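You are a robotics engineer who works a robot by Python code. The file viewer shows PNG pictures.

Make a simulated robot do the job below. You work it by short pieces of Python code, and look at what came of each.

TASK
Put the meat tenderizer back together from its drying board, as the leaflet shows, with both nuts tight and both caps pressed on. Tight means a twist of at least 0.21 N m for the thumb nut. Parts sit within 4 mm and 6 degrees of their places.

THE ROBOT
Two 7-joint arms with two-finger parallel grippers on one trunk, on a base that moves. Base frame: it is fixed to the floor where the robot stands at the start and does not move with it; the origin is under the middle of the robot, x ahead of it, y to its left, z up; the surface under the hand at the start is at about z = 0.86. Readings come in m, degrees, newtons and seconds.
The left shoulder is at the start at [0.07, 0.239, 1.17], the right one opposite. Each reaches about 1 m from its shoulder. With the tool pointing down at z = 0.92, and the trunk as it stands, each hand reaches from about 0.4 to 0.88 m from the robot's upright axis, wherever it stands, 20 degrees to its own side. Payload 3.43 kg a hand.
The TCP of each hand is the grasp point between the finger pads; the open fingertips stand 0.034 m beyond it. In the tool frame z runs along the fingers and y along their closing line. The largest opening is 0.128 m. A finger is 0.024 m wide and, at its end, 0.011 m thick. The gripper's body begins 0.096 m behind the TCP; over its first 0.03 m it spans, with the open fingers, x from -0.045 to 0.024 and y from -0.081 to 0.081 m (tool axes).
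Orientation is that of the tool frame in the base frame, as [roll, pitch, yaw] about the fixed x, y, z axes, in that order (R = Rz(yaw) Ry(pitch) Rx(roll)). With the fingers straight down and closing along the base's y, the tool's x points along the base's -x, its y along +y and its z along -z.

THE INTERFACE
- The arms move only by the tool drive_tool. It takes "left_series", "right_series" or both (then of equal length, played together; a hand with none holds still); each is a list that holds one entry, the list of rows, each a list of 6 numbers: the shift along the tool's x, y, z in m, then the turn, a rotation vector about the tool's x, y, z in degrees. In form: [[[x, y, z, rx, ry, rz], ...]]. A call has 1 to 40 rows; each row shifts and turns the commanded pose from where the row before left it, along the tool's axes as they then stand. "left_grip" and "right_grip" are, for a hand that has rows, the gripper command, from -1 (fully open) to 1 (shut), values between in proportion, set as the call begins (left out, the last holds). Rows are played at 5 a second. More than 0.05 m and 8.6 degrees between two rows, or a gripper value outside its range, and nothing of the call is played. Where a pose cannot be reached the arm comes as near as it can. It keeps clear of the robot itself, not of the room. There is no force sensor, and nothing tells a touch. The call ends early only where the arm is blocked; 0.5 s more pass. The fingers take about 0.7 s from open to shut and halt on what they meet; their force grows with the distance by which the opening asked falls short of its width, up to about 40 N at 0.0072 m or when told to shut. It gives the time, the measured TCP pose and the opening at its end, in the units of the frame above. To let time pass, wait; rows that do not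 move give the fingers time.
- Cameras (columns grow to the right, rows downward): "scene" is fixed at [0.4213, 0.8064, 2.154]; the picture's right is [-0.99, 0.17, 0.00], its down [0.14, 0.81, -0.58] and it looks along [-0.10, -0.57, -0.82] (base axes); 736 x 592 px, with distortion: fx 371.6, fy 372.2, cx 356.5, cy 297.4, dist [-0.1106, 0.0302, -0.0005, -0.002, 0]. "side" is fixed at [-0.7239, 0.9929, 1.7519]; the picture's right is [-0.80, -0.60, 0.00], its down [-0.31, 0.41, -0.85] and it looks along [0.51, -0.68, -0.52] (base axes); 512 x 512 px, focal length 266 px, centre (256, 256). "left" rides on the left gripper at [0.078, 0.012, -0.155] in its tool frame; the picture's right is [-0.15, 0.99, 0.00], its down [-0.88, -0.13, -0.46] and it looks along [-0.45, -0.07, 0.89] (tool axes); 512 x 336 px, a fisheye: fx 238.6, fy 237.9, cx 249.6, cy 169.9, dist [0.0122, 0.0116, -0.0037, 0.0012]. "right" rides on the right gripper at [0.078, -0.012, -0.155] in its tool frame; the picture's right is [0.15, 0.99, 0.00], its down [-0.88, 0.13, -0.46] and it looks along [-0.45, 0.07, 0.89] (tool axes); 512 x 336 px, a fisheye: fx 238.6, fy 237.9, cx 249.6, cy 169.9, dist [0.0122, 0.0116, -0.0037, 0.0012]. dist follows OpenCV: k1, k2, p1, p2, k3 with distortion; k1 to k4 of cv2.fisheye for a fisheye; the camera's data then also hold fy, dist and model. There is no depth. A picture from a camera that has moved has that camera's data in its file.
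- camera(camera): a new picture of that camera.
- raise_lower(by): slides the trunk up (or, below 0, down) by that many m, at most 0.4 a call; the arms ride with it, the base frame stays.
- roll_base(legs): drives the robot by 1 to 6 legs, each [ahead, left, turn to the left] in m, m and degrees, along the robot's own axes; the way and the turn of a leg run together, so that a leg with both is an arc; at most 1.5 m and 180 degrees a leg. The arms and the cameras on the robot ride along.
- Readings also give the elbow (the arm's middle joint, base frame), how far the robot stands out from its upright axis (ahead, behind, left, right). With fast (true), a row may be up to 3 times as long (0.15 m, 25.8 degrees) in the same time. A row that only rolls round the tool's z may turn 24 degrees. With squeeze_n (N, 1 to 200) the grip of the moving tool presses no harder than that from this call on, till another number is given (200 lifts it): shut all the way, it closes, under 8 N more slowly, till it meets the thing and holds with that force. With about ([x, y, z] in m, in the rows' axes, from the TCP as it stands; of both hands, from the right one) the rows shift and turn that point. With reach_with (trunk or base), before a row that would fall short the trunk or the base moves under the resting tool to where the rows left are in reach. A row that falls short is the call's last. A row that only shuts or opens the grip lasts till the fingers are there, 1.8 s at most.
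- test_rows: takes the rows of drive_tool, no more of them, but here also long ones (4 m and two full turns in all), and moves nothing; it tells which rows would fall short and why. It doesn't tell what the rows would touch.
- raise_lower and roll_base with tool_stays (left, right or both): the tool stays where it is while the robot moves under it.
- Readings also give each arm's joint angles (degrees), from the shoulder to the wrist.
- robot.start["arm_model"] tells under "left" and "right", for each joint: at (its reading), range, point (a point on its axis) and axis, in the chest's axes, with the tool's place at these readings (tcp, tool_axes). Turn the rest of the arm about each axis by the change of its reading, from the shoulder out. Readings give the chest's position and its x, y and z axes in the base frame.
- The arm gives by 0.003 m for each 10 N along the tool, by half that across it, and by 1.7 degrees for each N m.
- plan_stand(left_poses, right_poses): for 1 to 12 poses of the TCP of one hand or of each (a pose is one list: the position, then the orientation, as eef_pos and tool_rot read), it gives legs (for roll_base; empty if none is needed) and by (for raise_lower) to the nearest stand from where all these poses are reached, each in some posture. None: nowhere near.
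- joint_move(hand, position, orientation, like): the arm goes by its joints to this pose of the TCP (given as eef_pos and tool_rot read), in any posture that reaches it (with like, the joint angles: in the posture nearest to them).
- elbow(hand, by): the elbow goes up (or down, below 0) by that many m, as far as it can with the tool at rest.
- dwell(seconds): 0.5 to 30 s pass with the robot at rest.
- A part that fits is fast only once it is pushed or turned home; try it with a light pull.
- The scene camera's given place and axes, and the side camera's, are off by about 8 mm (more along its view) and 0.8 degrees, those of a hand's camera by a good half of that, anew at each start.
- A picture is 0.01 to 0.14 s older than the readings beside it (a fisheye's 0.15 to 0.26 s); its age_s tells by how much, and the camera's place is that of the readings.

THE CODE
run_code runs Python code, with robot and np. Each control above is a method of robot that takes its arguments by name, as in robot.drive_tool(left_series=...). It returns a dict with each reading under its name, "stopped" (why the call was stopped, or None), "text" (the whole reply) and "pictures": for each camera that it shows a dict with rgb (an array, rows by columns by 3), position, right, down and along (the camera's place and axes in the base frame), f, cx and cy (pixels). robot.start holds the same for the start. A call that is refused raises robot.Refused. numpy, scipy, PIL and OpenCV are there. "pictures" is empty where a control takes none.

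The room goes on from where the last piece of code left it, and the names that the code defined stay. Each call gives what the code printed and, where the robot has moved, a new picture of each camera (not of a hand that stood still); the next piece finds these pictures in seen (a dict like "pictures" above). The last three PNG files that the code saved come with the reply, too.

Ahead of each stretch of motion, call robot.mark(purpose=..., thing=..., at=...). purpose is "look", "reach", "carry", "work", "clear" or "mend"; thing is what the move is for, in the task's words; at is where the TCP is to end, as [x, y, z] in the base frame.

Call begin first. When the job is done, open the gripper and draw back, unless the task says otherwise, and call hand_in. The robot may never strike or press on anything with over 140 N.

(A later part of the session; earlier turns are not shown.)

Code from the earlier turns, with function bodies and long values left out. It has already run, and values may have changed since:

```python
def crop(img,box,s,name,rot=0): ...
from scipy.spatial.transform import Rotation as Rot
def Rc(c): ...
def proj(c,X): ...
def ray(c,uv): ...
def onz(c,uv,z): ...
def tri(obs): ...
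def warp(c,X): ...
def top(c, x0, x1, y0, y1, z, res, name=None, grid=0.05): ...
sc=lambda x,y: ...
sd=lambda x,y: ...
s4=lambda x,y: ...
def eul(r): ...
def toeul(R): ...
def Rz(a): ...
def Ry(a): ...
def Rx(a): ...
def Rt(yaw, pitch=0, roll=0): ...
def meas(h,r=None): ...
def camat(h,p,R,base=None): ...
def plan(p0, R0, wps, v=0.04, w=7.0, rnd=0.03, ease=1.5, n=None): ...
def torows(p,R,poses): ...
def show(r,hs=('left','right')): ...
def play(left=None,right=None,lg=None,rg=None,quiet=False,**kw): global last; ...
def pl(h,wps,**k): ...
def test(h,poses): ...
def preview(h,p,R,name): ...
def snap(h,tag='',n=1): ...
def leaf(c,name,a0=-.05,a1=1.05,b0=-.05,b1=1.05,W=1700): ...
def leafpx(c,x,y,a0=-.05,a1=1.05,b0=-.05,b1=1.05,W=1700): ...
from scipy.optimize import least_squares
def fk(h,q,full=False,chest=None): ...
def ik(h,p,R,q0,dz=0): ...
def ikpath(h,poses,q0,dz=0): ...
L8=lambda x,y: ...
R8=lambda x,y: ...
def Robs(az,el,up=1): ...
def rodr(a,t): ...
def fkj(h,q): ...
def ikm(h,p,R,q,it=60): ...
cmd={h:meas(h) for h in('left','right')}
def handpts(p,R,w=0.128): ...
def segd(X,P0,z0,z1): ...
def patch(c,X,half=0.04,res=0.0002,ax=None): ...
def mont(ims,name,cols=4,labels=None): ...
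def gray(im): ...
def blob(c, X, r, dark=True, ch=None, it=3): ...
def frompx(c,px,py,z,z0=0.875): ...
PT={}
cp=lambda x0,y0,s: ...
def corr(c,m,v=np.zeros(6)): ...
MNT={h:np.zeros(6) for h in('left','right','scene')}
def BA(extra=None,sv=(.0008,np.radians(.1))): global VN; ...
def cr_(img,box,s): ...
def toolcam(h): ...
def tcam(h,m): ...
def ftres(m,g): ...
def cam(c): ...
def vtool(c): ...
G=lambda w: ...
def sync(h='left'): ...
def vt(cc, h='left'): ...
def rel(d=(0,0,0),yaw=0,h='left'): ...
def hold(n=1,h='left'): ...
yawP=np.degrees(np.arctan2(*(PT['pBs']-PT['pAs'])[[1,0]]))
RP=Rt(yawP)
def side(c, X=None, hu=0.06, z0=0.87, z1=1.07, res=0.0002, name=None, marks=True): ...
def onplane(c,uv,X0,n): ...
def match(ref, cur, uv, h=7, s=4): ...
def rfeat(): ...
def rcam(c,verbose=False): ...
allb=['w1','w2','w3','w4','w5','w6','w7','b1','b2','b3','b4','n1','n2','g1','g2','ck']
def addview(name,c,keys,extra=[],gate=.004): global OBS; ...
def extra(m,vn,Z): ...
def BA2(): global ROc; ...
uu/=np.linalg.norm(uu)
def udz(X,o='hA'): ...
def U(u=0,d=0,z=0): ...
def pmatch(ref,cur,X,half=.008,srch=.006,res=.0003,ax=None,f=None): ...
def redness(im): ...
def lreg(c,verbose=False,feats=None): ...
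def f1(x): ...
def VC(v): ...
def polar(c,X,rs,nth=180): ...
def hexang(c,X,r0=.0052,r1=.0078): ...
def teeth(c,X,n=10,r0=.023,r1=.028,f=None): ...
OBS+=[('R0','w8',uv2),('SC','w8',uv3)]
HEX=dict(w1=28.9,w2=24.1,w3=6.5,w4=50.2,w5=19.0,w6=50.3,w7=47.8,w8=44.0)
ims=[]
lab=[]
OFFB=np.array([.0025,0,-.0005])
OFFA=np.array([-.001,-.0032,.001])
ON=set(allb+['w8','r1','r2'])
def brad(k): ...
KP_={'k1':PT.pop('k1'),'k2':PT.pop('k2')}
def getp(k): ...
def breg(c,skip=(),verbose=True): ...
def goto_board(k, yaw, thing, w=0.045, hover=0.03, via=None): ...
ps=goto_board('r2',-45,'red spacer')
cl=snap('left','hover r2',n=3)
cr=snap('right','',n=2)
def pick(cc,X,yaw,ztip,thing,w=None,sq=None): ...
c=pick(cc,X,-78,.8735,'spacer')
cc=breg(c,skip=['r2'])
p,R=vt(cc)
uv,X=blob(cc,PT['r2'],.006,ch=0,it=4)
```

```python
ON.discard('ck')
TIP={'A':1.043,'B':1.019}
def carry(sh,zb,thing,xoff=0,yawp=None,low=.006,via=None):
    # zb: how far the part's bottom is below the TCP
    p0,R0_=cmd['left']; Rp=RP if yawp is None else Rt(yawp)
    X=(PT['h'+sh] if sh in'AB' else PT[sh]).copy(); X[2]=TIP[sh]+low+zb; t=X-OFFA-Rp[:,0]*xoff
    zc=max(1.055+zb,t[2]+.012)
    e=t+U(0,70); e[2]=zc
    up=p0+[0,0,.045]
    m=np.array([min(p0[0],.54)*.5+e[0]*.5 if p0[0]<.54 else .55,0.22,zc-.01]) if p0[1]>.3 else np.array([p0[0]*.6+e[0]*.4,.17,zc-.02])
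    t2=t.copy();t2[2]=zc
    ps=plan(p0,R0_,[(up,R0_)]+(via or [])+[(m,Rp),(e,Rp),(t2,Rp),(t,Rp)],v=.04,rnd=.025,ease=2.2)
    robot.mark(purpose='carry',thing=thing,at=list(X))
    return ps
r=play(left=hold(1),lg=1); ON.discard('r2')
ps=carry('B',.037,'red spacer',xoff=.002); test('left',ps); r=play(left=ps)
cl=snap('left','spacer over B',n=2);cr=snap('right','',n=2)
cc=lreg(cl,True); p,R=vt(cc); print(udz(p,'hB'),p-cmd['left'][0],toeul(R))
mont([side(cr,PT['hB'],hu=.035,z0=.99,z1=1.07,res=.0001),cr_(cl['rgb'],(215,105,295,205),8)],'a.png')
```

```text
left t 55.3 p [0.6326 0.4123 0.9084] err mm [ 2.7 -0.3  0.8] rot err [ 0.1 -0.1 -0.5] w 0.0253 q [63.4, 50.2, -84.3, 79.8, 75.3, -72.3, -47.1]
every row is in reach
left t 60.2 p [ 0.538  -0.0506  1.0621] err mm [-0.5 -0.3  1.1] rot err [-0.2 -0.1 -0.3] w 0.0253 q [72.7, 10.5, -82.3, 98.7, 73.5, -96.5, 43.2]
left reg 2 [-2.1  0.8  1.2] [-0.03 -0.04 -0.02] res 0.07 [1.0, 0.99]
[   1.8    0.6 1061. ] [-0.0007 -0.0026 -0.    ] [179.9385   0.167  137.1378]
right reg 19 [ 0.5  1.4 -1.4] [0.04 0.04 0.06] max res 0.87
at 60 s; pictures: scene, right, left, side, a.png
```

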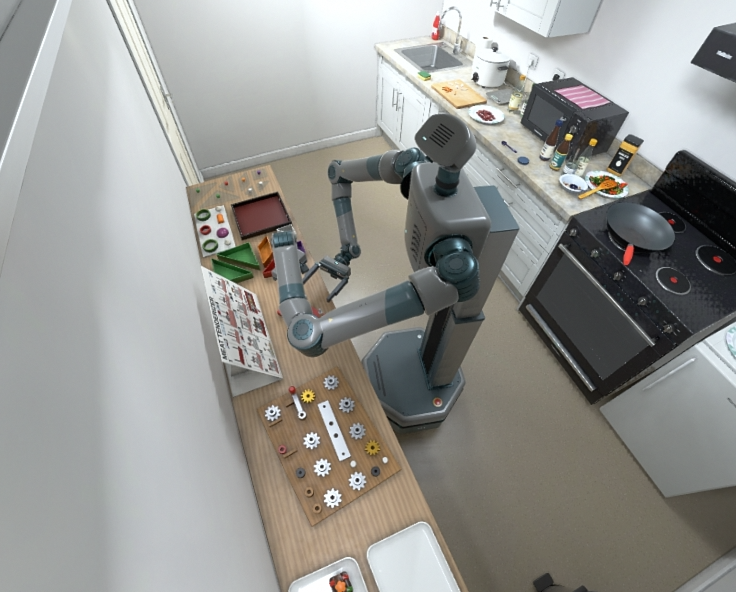

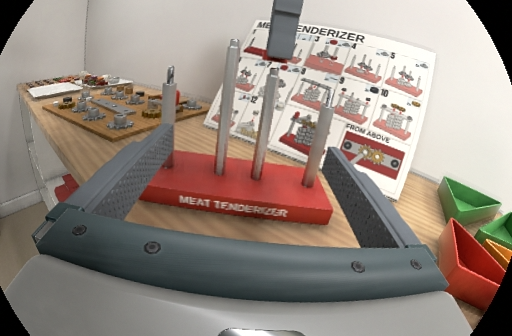

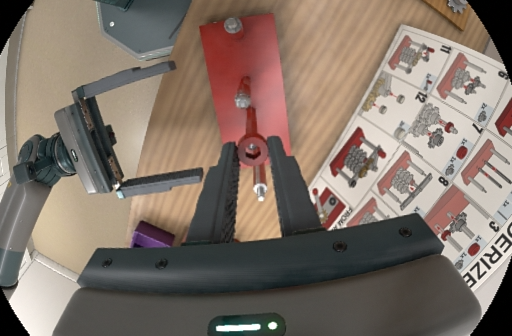

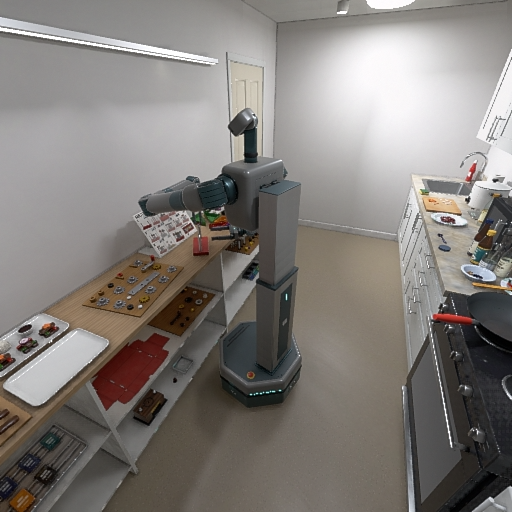

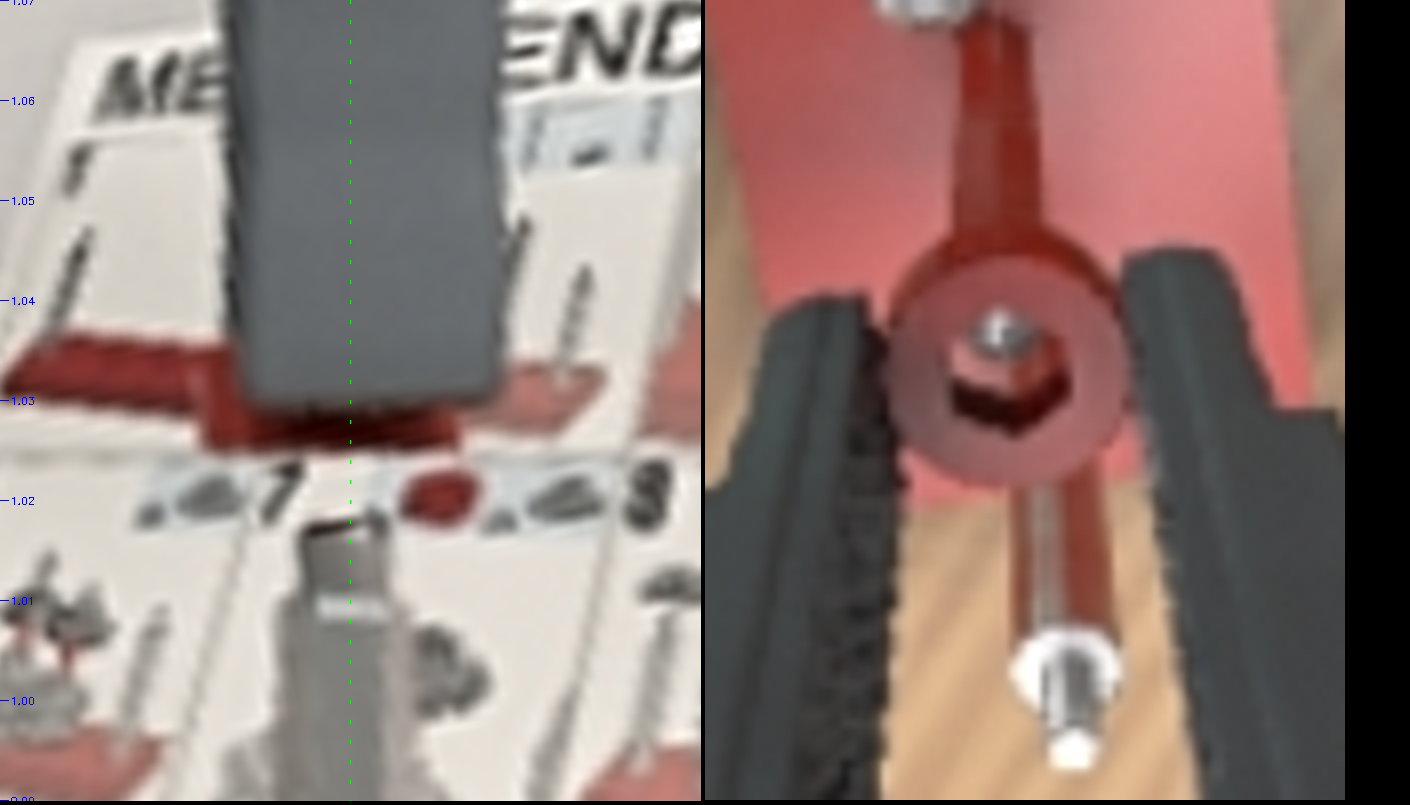

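```python
a=cp(215,105,8)
Xs=onplane(cc,a(306,372),PT['hB']+U(-2),uu); Xt=onplane(cc,a(295,322),PT['hB']+U(-.4),uu); print(udz(Xs,'hB'),udz(Xt,'hB'))
dv=np.clip(udz(Xt,'hB')[1]-udz(Xs,'hB')[1],-1.5,1.5)
r=play(left=pl('left',[rel(U(1.6,dv,-4)),rel(U(1.6,dv,-21))],v=0.005))
cl=snap('left','',n=1);cr=snap('right','',n=2)
cc=lreg(cl,True); p,R=vt(cc); print(udz(p,'hB'),p-cmd['left'][0],toeul(R))
mont([side(cr,PT['hB'],hu=.035,z0=.97,z1=1.05,res=.0001),cr_(cl['rgb'],(215,105,295,205),8)],'a.png')
```

```text
[  -2.     1.4 1035.3] [  -0.4    0.1 1016.6]
left t 61.7 p [ 0.5383 -0.0519  1.0419] err mm [-0.4  0.4  1.9] rot err [-0.2 -0.1 -0.3] w 0.0253 q [71.2, 10.1, -83.4, 97.4, 71.7, -95.0, 42.4]
left reg 2 [-1.1  0.7  1.2] [-0.03 -0.03  0.  ] res 0.08 [1.0, 0.99]
[   3.4    0.3 1040.3] [-0.0001 -0.0019  0.0003] [179.915    0.1525 137.2723]
at 62 s; pictures: scene, left, side, a.png
```

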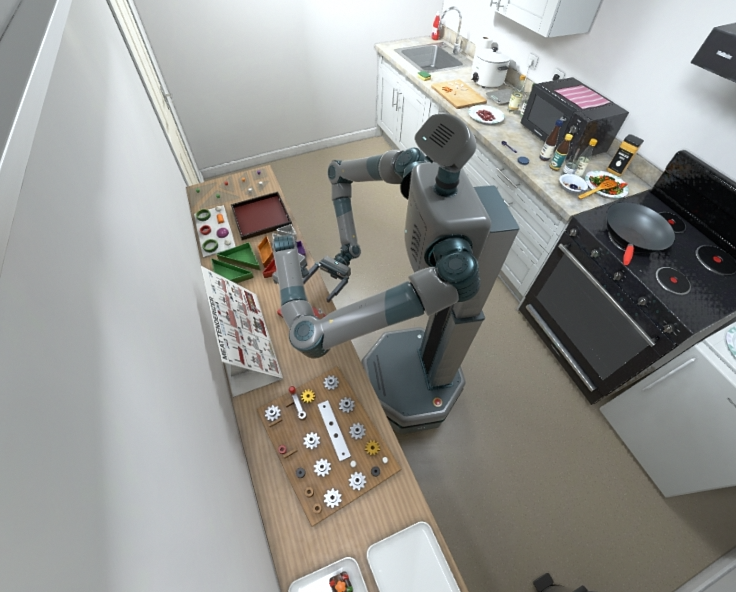

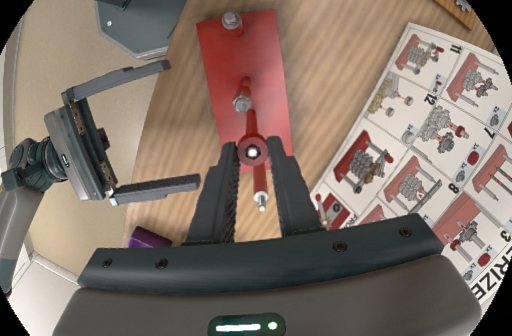

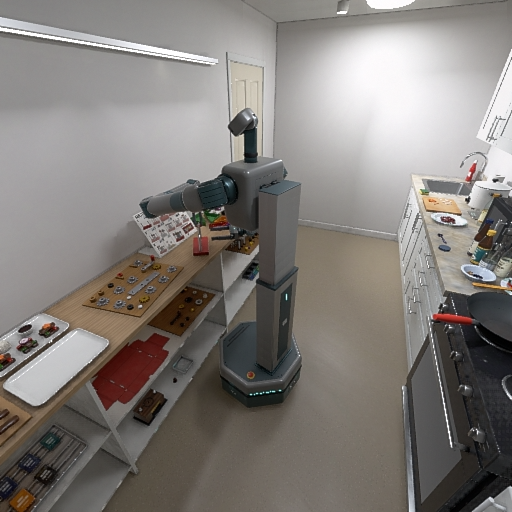

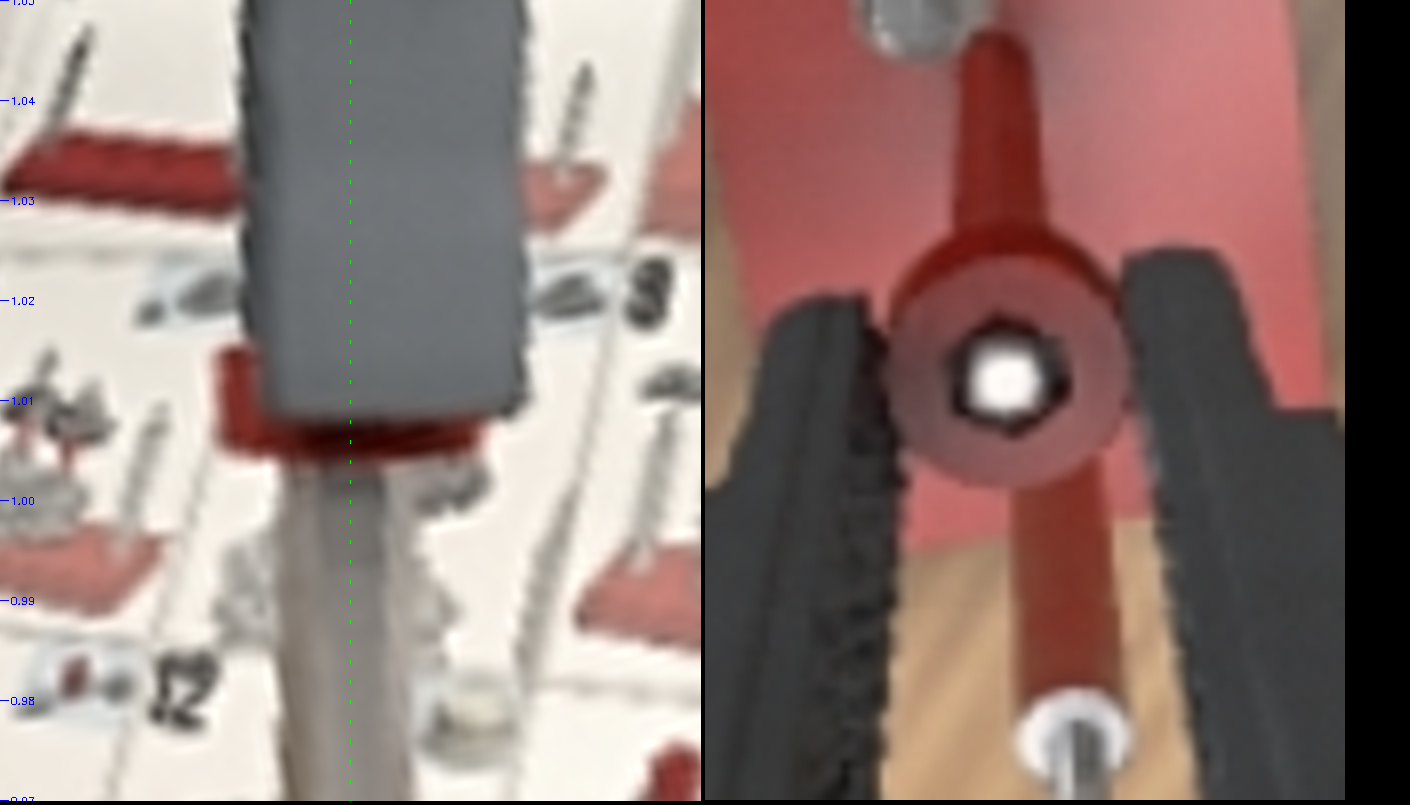

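```python
r=play(left=pl('left',[rel(U(-.3,-.3,-113))],v=0.014,ease=2))
cl=snap('left','',n=1);cr=snap('right','',n=2)
rcam(cr,True)
mont([side(cr,hu=.06,z0=.87,z1=1.07,res=.0002),cr_(cl['rgb'],(195,85,315,225),7)],'a.png')
```

```text
left t 64.3 p [ 0.5389 -0.0522  0.9273] err mm [0.6 0.1 0.3] rot err [-0.2 -0.2 -0.4] w 0.0253 q [63.7, 9.3, -89.2, 89.9, 63.7, -86.2, 38.3]
right reg 16 [ 0.3  1.3 -1.3] [0.02 0.07 0.06] max res 0.35
at 64 s; pictures: scene, left, side, a.png
```

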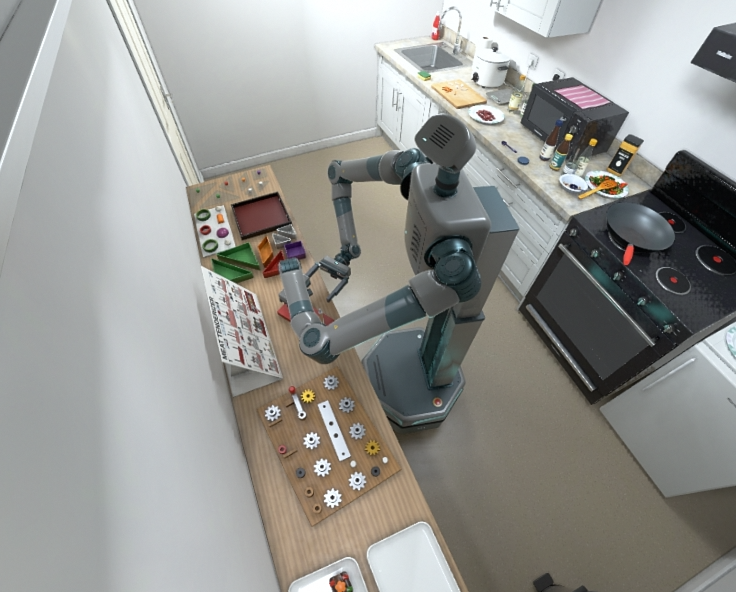

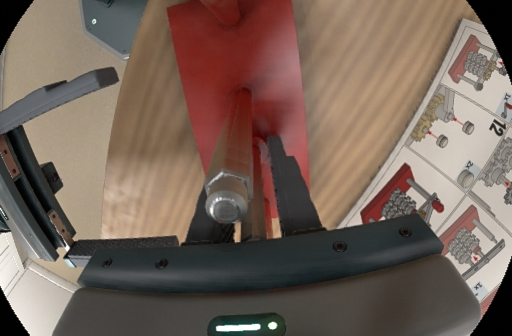

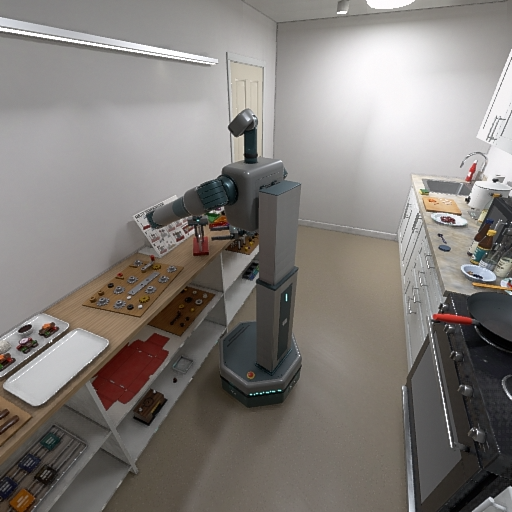

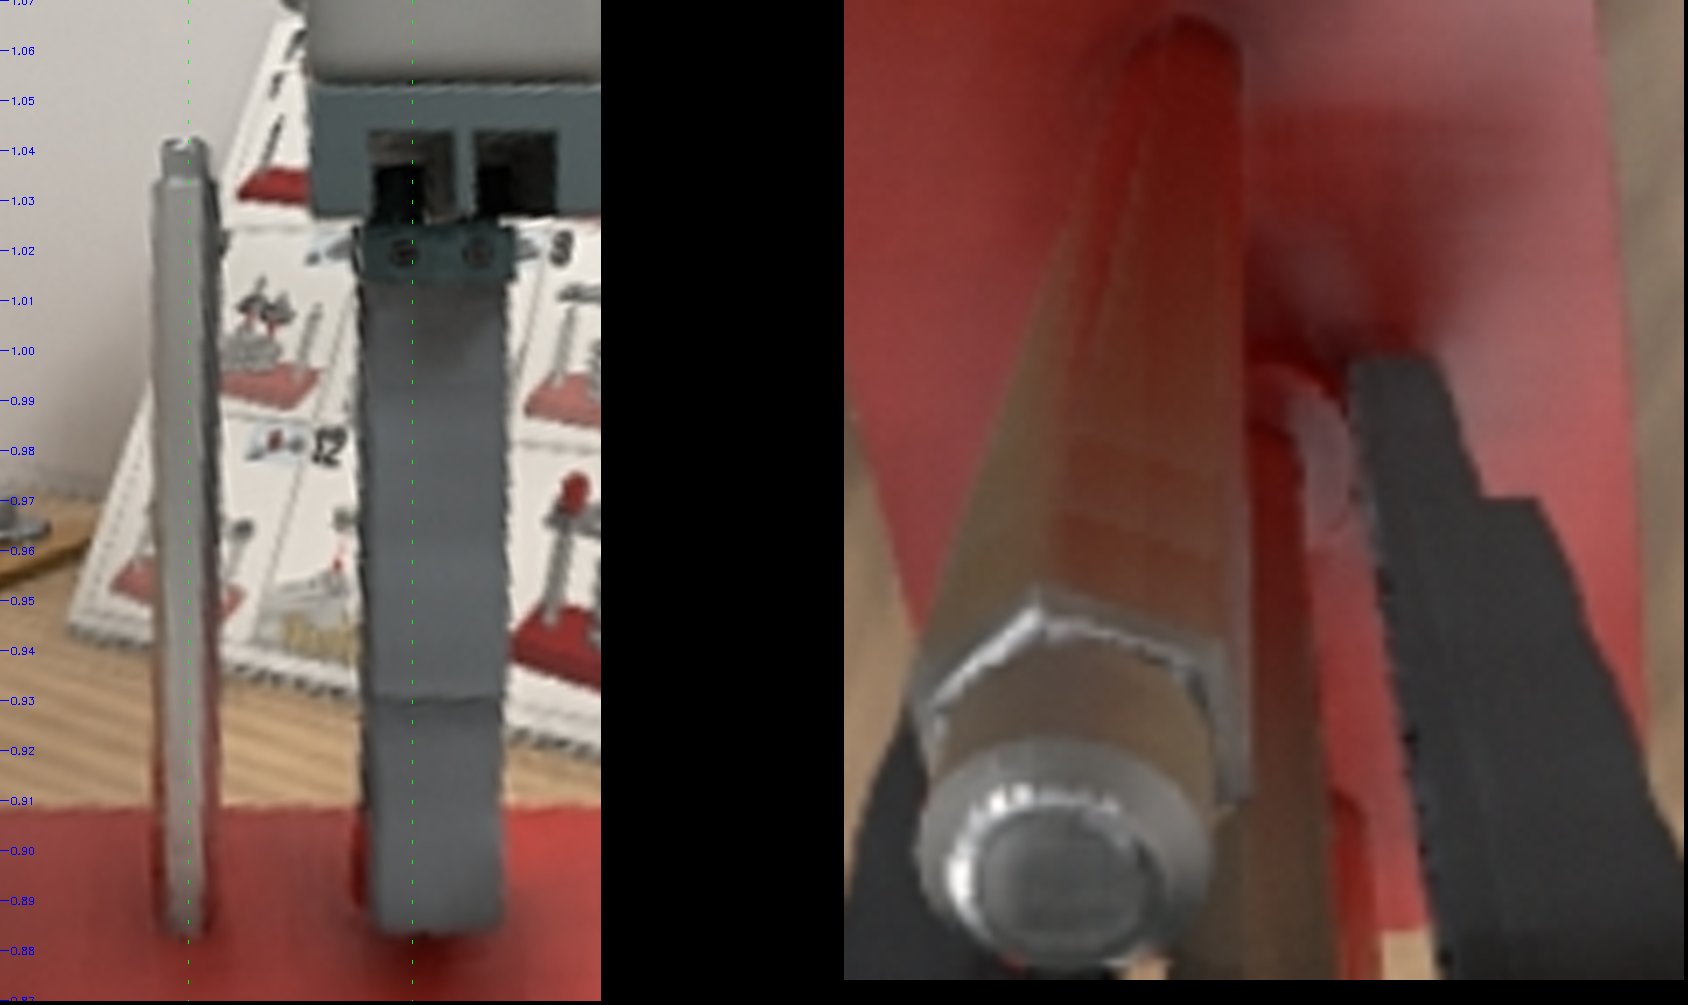

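```python
a=cp(195,85,7); c_=cam(cl)
cs=[onz(c_,a(x-844,y),1.031) for x,y in[(912,700),(1038,593),(1228,650),(1248,797)]]
print([ (round(np.degrees(np.arctan2(*(cs[i+1]-cs[i])[[1,0]]))%60,1),round(np.linalg.norm(cs[i+1]-cs[i])*1e3,1)) for i in range(3)], 'want',yawP%60)
HEX.update(r1=14.0,g2=48.3)
def yawfor(k,near=-40): return (HEX[k]-near+30)%60-30+near
def release(thing,w=0.044):
    robot.mark(purpose='clear',thing=thing,at=[*cmd['left'][0][:2],1.105])
    return play(left=[rel((0,0,0.0002)),rel((0,0,0.001))],lg=G(w),quiet=True)
def hoverlook(k):
    cl=snap('left','hover '+k,n=2); cc=breg(cl);p,R=vt(cc)
    uv,X=blob(cc,getp(k),brad(k),ch=0 if k[0]=='r' else None,it=4)
    print('seen-cmd',np.round((p-cmd['left'][0])*1e3,1),'part moved',np.round((X-getp(k))*1e3,1),'hex',f1(hexang(cc,X)),'teeth',f1(teeth(cc,X-[0,0,.015])) if k[0]=='w' else '',HEX.get(k))
    return cl,cc,X
release('red spacer')
OFFB=np.array([.0015,0.0003,0])
ps=goto_board('w7',yawfor('w7'),'blade wheel',hover=.02);test('left',ps)
r=play(left=ps)
cl,cc,X=hoverlook('w7');cr=snap('right','',n=2)
mont([side(cr,hu=.06,z0=.87,z1=1.05,res=.0002),patch(cc,X,.045,.0001)],'a.png')
```

```text
[(np.float64(20.6), np.float64(6.9)), (np.float64(19.6), np.float64(7.3)), (np.float64(15.2), np.float64(6.7))] want 17.426989072163238
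every row is in reach
left t 69.6 p [0.4466 0.2608 0.9477] err mm [ 1.  -0.4  0.8] rot err [-0.3 -0.  -0.6] w 0.0441 q [55.8, 53.9, -82.8, 123.9, 61.8, -83.7, 57.4]
board reg 8 [ 2.7 -0.9  0.1] [ 0.02  0.03 -0.04] res {'b1': 0.2, 'b2': 0.0, 'b3': 0.1, 'b4': 0.1, 'w3': 0.1, 'w5': 0.1, 'w6': 0.1, 'w7': 0.1}
seen-cmd [ 2.   1.2 -0.3] part moved [-0.1 -0.   0. ] hex [46.4, 11.4] teeth [29.5, 0.1] 47.8
at 70 s; pictures: scene, right, left, side, a.png
```

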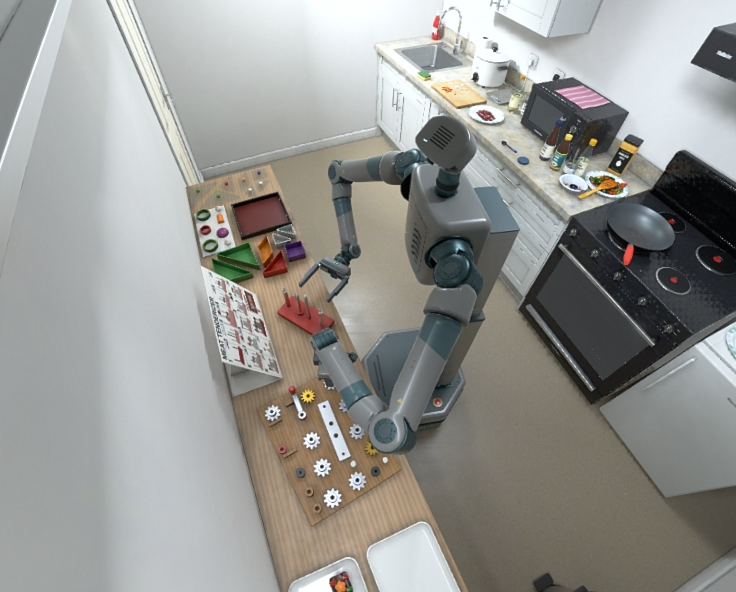

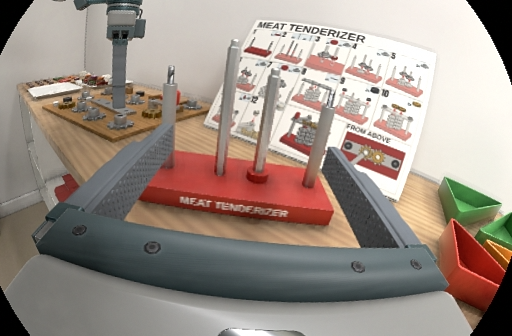

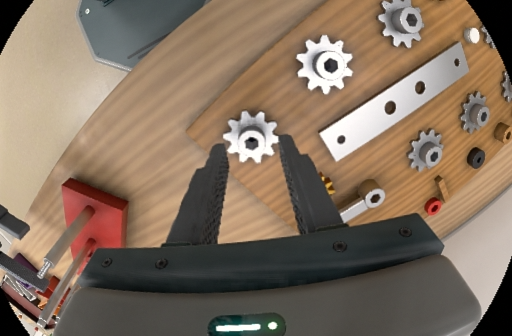

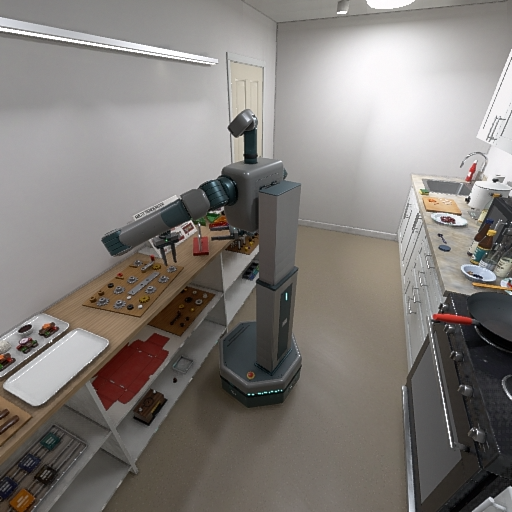

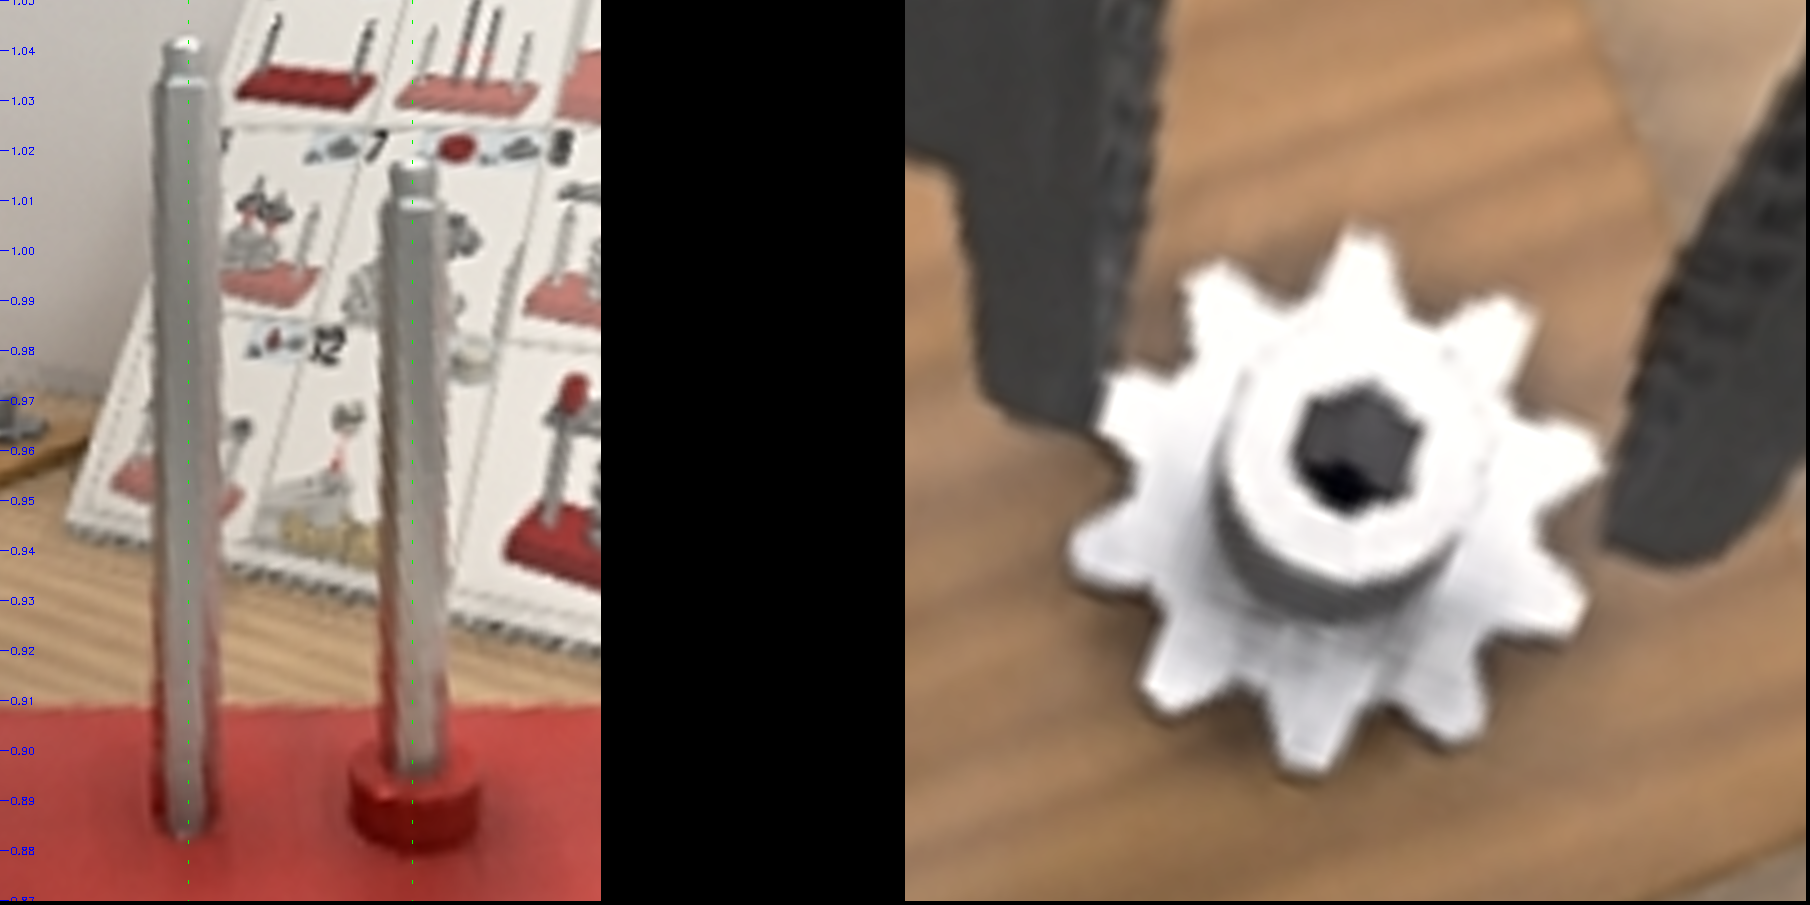

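```python
def grab(k,cc,X,ztip,thing,ztop=None):
    global INH
    c=pick(cc,X,yawfor(k),ztip,thing)
    r=play(left=hold(1),lg=1); ON.discard(k)
    c=snap('left','holding '+k); cc=breg(c,verbose=False); p,R=vt(cc)
    uv,Y=blob(cc,X,brad(k),ch=0 if k[0]=='r' else None,it=4); x=R.T@(Y-p); h=hexang(cc,Y)[0]
    yaw=np.degrees(np.arctan2(-R[1,0],-R[0,0])); dh=(h-yaw+30)%60-30
    if k[0]=='w':
        t=teeth(cc,Y-[0,0,.015],r0=.023,r1=.027)[0]
    print('in hand',np.round(x*1e3,1),'hex off',round(dh,1),'tcp z',round(p[2],4))
    INH=dict(x=x,zb=p[2]-.871,c=c); return c
c=grab('w7',cc,X,.8795,'blade wheel')
ps=carry('A',INH['zb'],'blade wheel',xoff=INH['x'][0]+.0014); test('left',ps); r=play(left=ps)
def overlook(sh,z0,z1):
    global cl,cr,cc
    cl=snap('left','over '+sh,n=2);cr=snap('right','',n=2); o='h'+sh if sh in 'AB' else sh
    cc=lreg(cl,True); p,R=vt(cc); print('tcp',udz(p,o),'part',udz(p+R@INH['x'],o),'seen-cmd',np.round((p-cmd['left'][0])*1e3,1),'yaw',round(toeul(R)[2]-180,1))
    mont([side(cr,PT[o],hu=.04,z0=z0,z1=z1,res=.0001),cr_(cl['rgb'],(205,95,305,195),8)],'a.png')
overlook('A',1.01,1.09)
```

```text
move [ -0.6  -1.  -33.1] turn 0.4
left t 71.8 p [0.4469 0.2603 0.9138] err mm [1.9 0.1 0. ] rot err [-0.2  0.  -0.4] w 0.0257 q [52.9, 52.5, -83.7, 120.5, 58.7, -81.2, 56.8]
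in hand [ 1.8 -0.2 20.2] hex off -1.1 tcp z 0.9131
every row is in reach
left t 75.9 p [ 0.5056 -0.0211  1.0902] err mm [-0.6 -0.4  0.1] rot err [-0.1 -0.1 -0.2] w 0.0257 q [74.4, 14.5, -81.0, 108.5, 76.8, -99.2, 48.8]
left reg 3 [-2.4  2.2 -0.4] [-0.04 -0.04 -0.01] res 0.12 [1.0, 0.99, 0.98]
tcp [   3.2    1.2 1090.6] part [   1.4    1.1 1070.4] seen-cmd [-0.2 -2.3  0.5] yaw -42.8
right reg 19 [ 0.5  1.4 -1.5] [0.03 0.03 0.07] max res 0.56
at 76 s; pictures: scene, right, left, side, a.png
```

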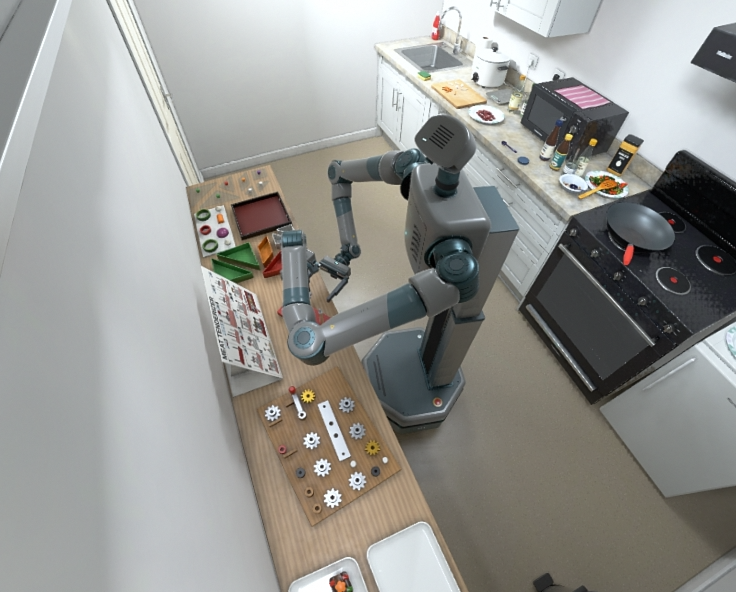

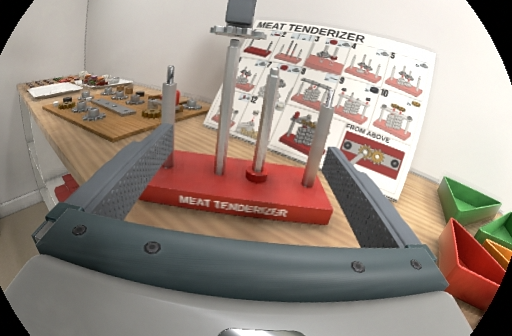

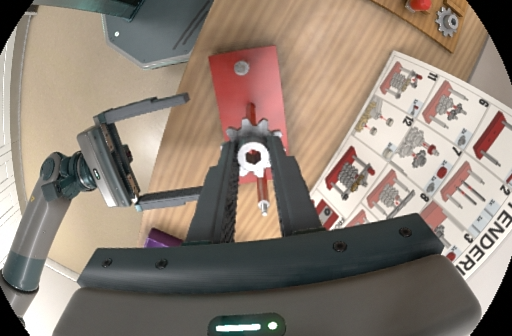

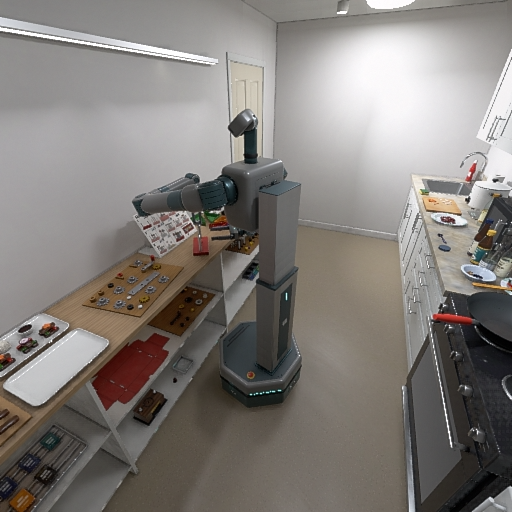

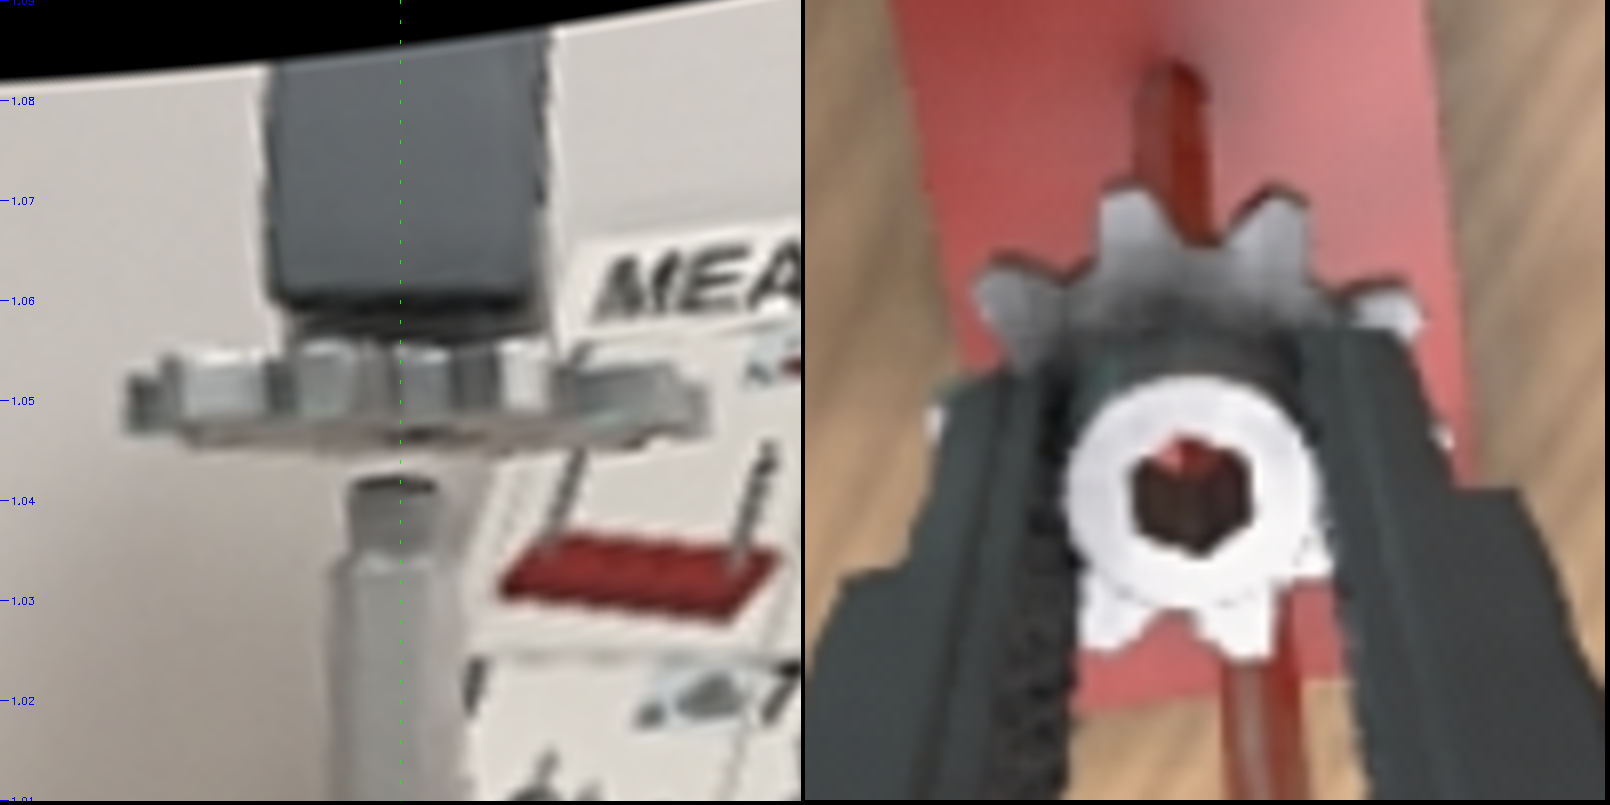

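```python
def engage(du,dv,dz,sh,z0,z1,dyaw=0):
    global cl,cr,cc
    e0=meas('left')[0][2]-cmd['left'][0][2]
    r=play(left=pl('left',[rel(U(du,dv,-2.5),dyaw),rel(U(du,dv,-dz),dyaw)],v=0.005,rnd=.002))
    overlook(sh,z0,z1)
engage(-2.1,-1.1,20,'A',1.0,1.08)
```

```text
left t 77.5 p [ 0.5043 -0.0178  1.0701] err mm [ 0.4  2.3 -0. ] rot err [ 0.  -0.1 -0.4] w 0.0257 q [73.4, 14.9, -82.8, 108.3, 75.3, -97.4, 48.5]
left reg 3 [-0.4  2.9 -0.9] [-0.02 -0.01 -0.01] res 0.14 [1.0, 0.99, 0.97]
tcp [   0.5    1.1 1073.4] part [  -1.3    0.9 1053.2] seen-cmd [ 0.  -1.2  3.3] yaw -42.9
at 77 s; pictures: scene, left, side, a.png
```

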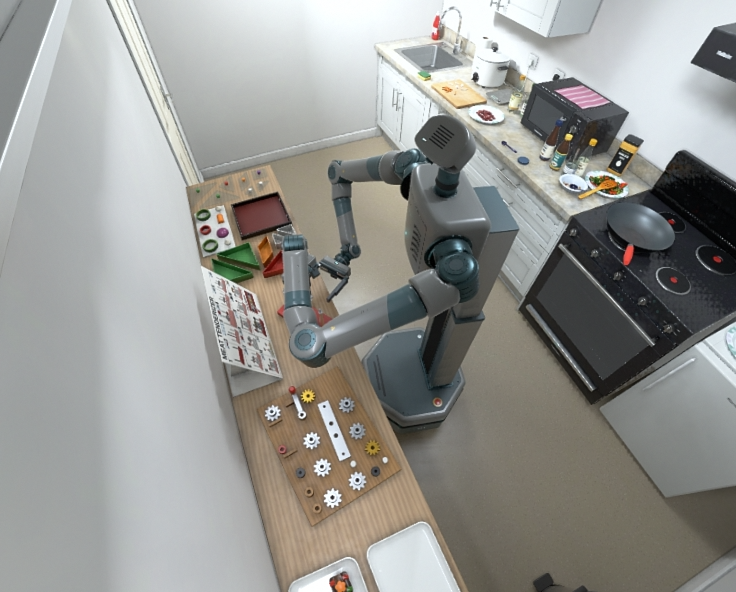

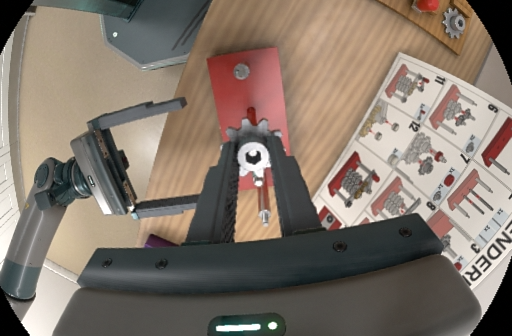

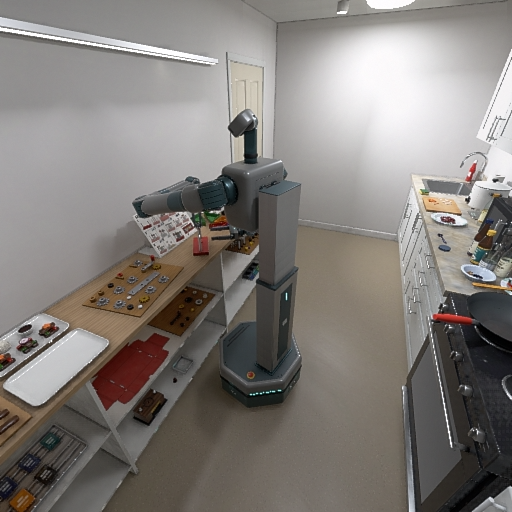

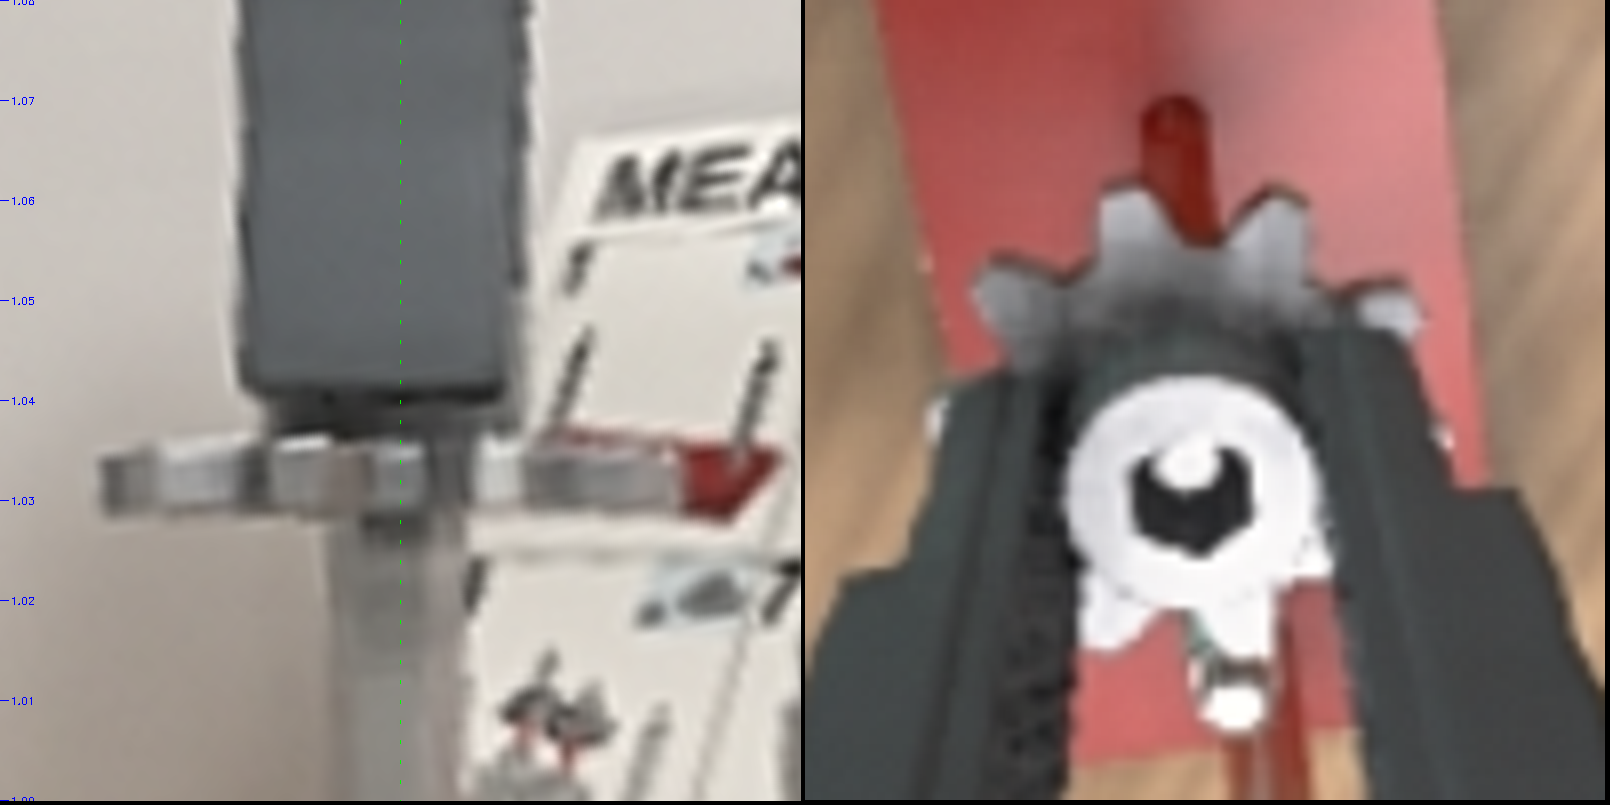

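```python
def lag(): return (meas('left')[0][2]-cmd['left'][0][2])*1e3
r=play(left=pl('left',[rel(U(.3,-.5,-12))],v=0.008))
if lag()<4:
    dz=(0.9515-0.001-cmd['left'][0][2])*1e3
    r=play(left=pl('left',[rel(U(.3,-.3,dz))],v=0.014,ease=2))
cl=snap('left','',n=1);cr=snap('right','',n=2)
rcam(cr,True)
mont([side(cr,hu=.06,z0=.87,z1=1.07,res=.0002),cr_(cl['rgb'],(195,85,315,225),7)],'a.png')
```

```text
left t 78.7 p [ 0.5028 -0.0197  1.0597] err mm [-1.   0.9  1.6] rot err [-0.1 -0.2 -0.4] w 0.0257 q [72.5, 14.8, -83.5, 108.0, 74.1, -96.7, 48.3]
left t 81.2 p [ 0.5042 -0.0208  0.9505] err mm [0.4 0.3 0. ] rot err [ 0.  -0.1 -0.4] w 0.0257 q [64.2, 14.6, -89.0, 101.5, 64.2, -89.3, 43.9]
right reg 18 [ 0.4  1.5 -1.3] [0.05 0.06 0.06] max res 0.33
at 81 s; pictures: scene, left, side, a.png
```

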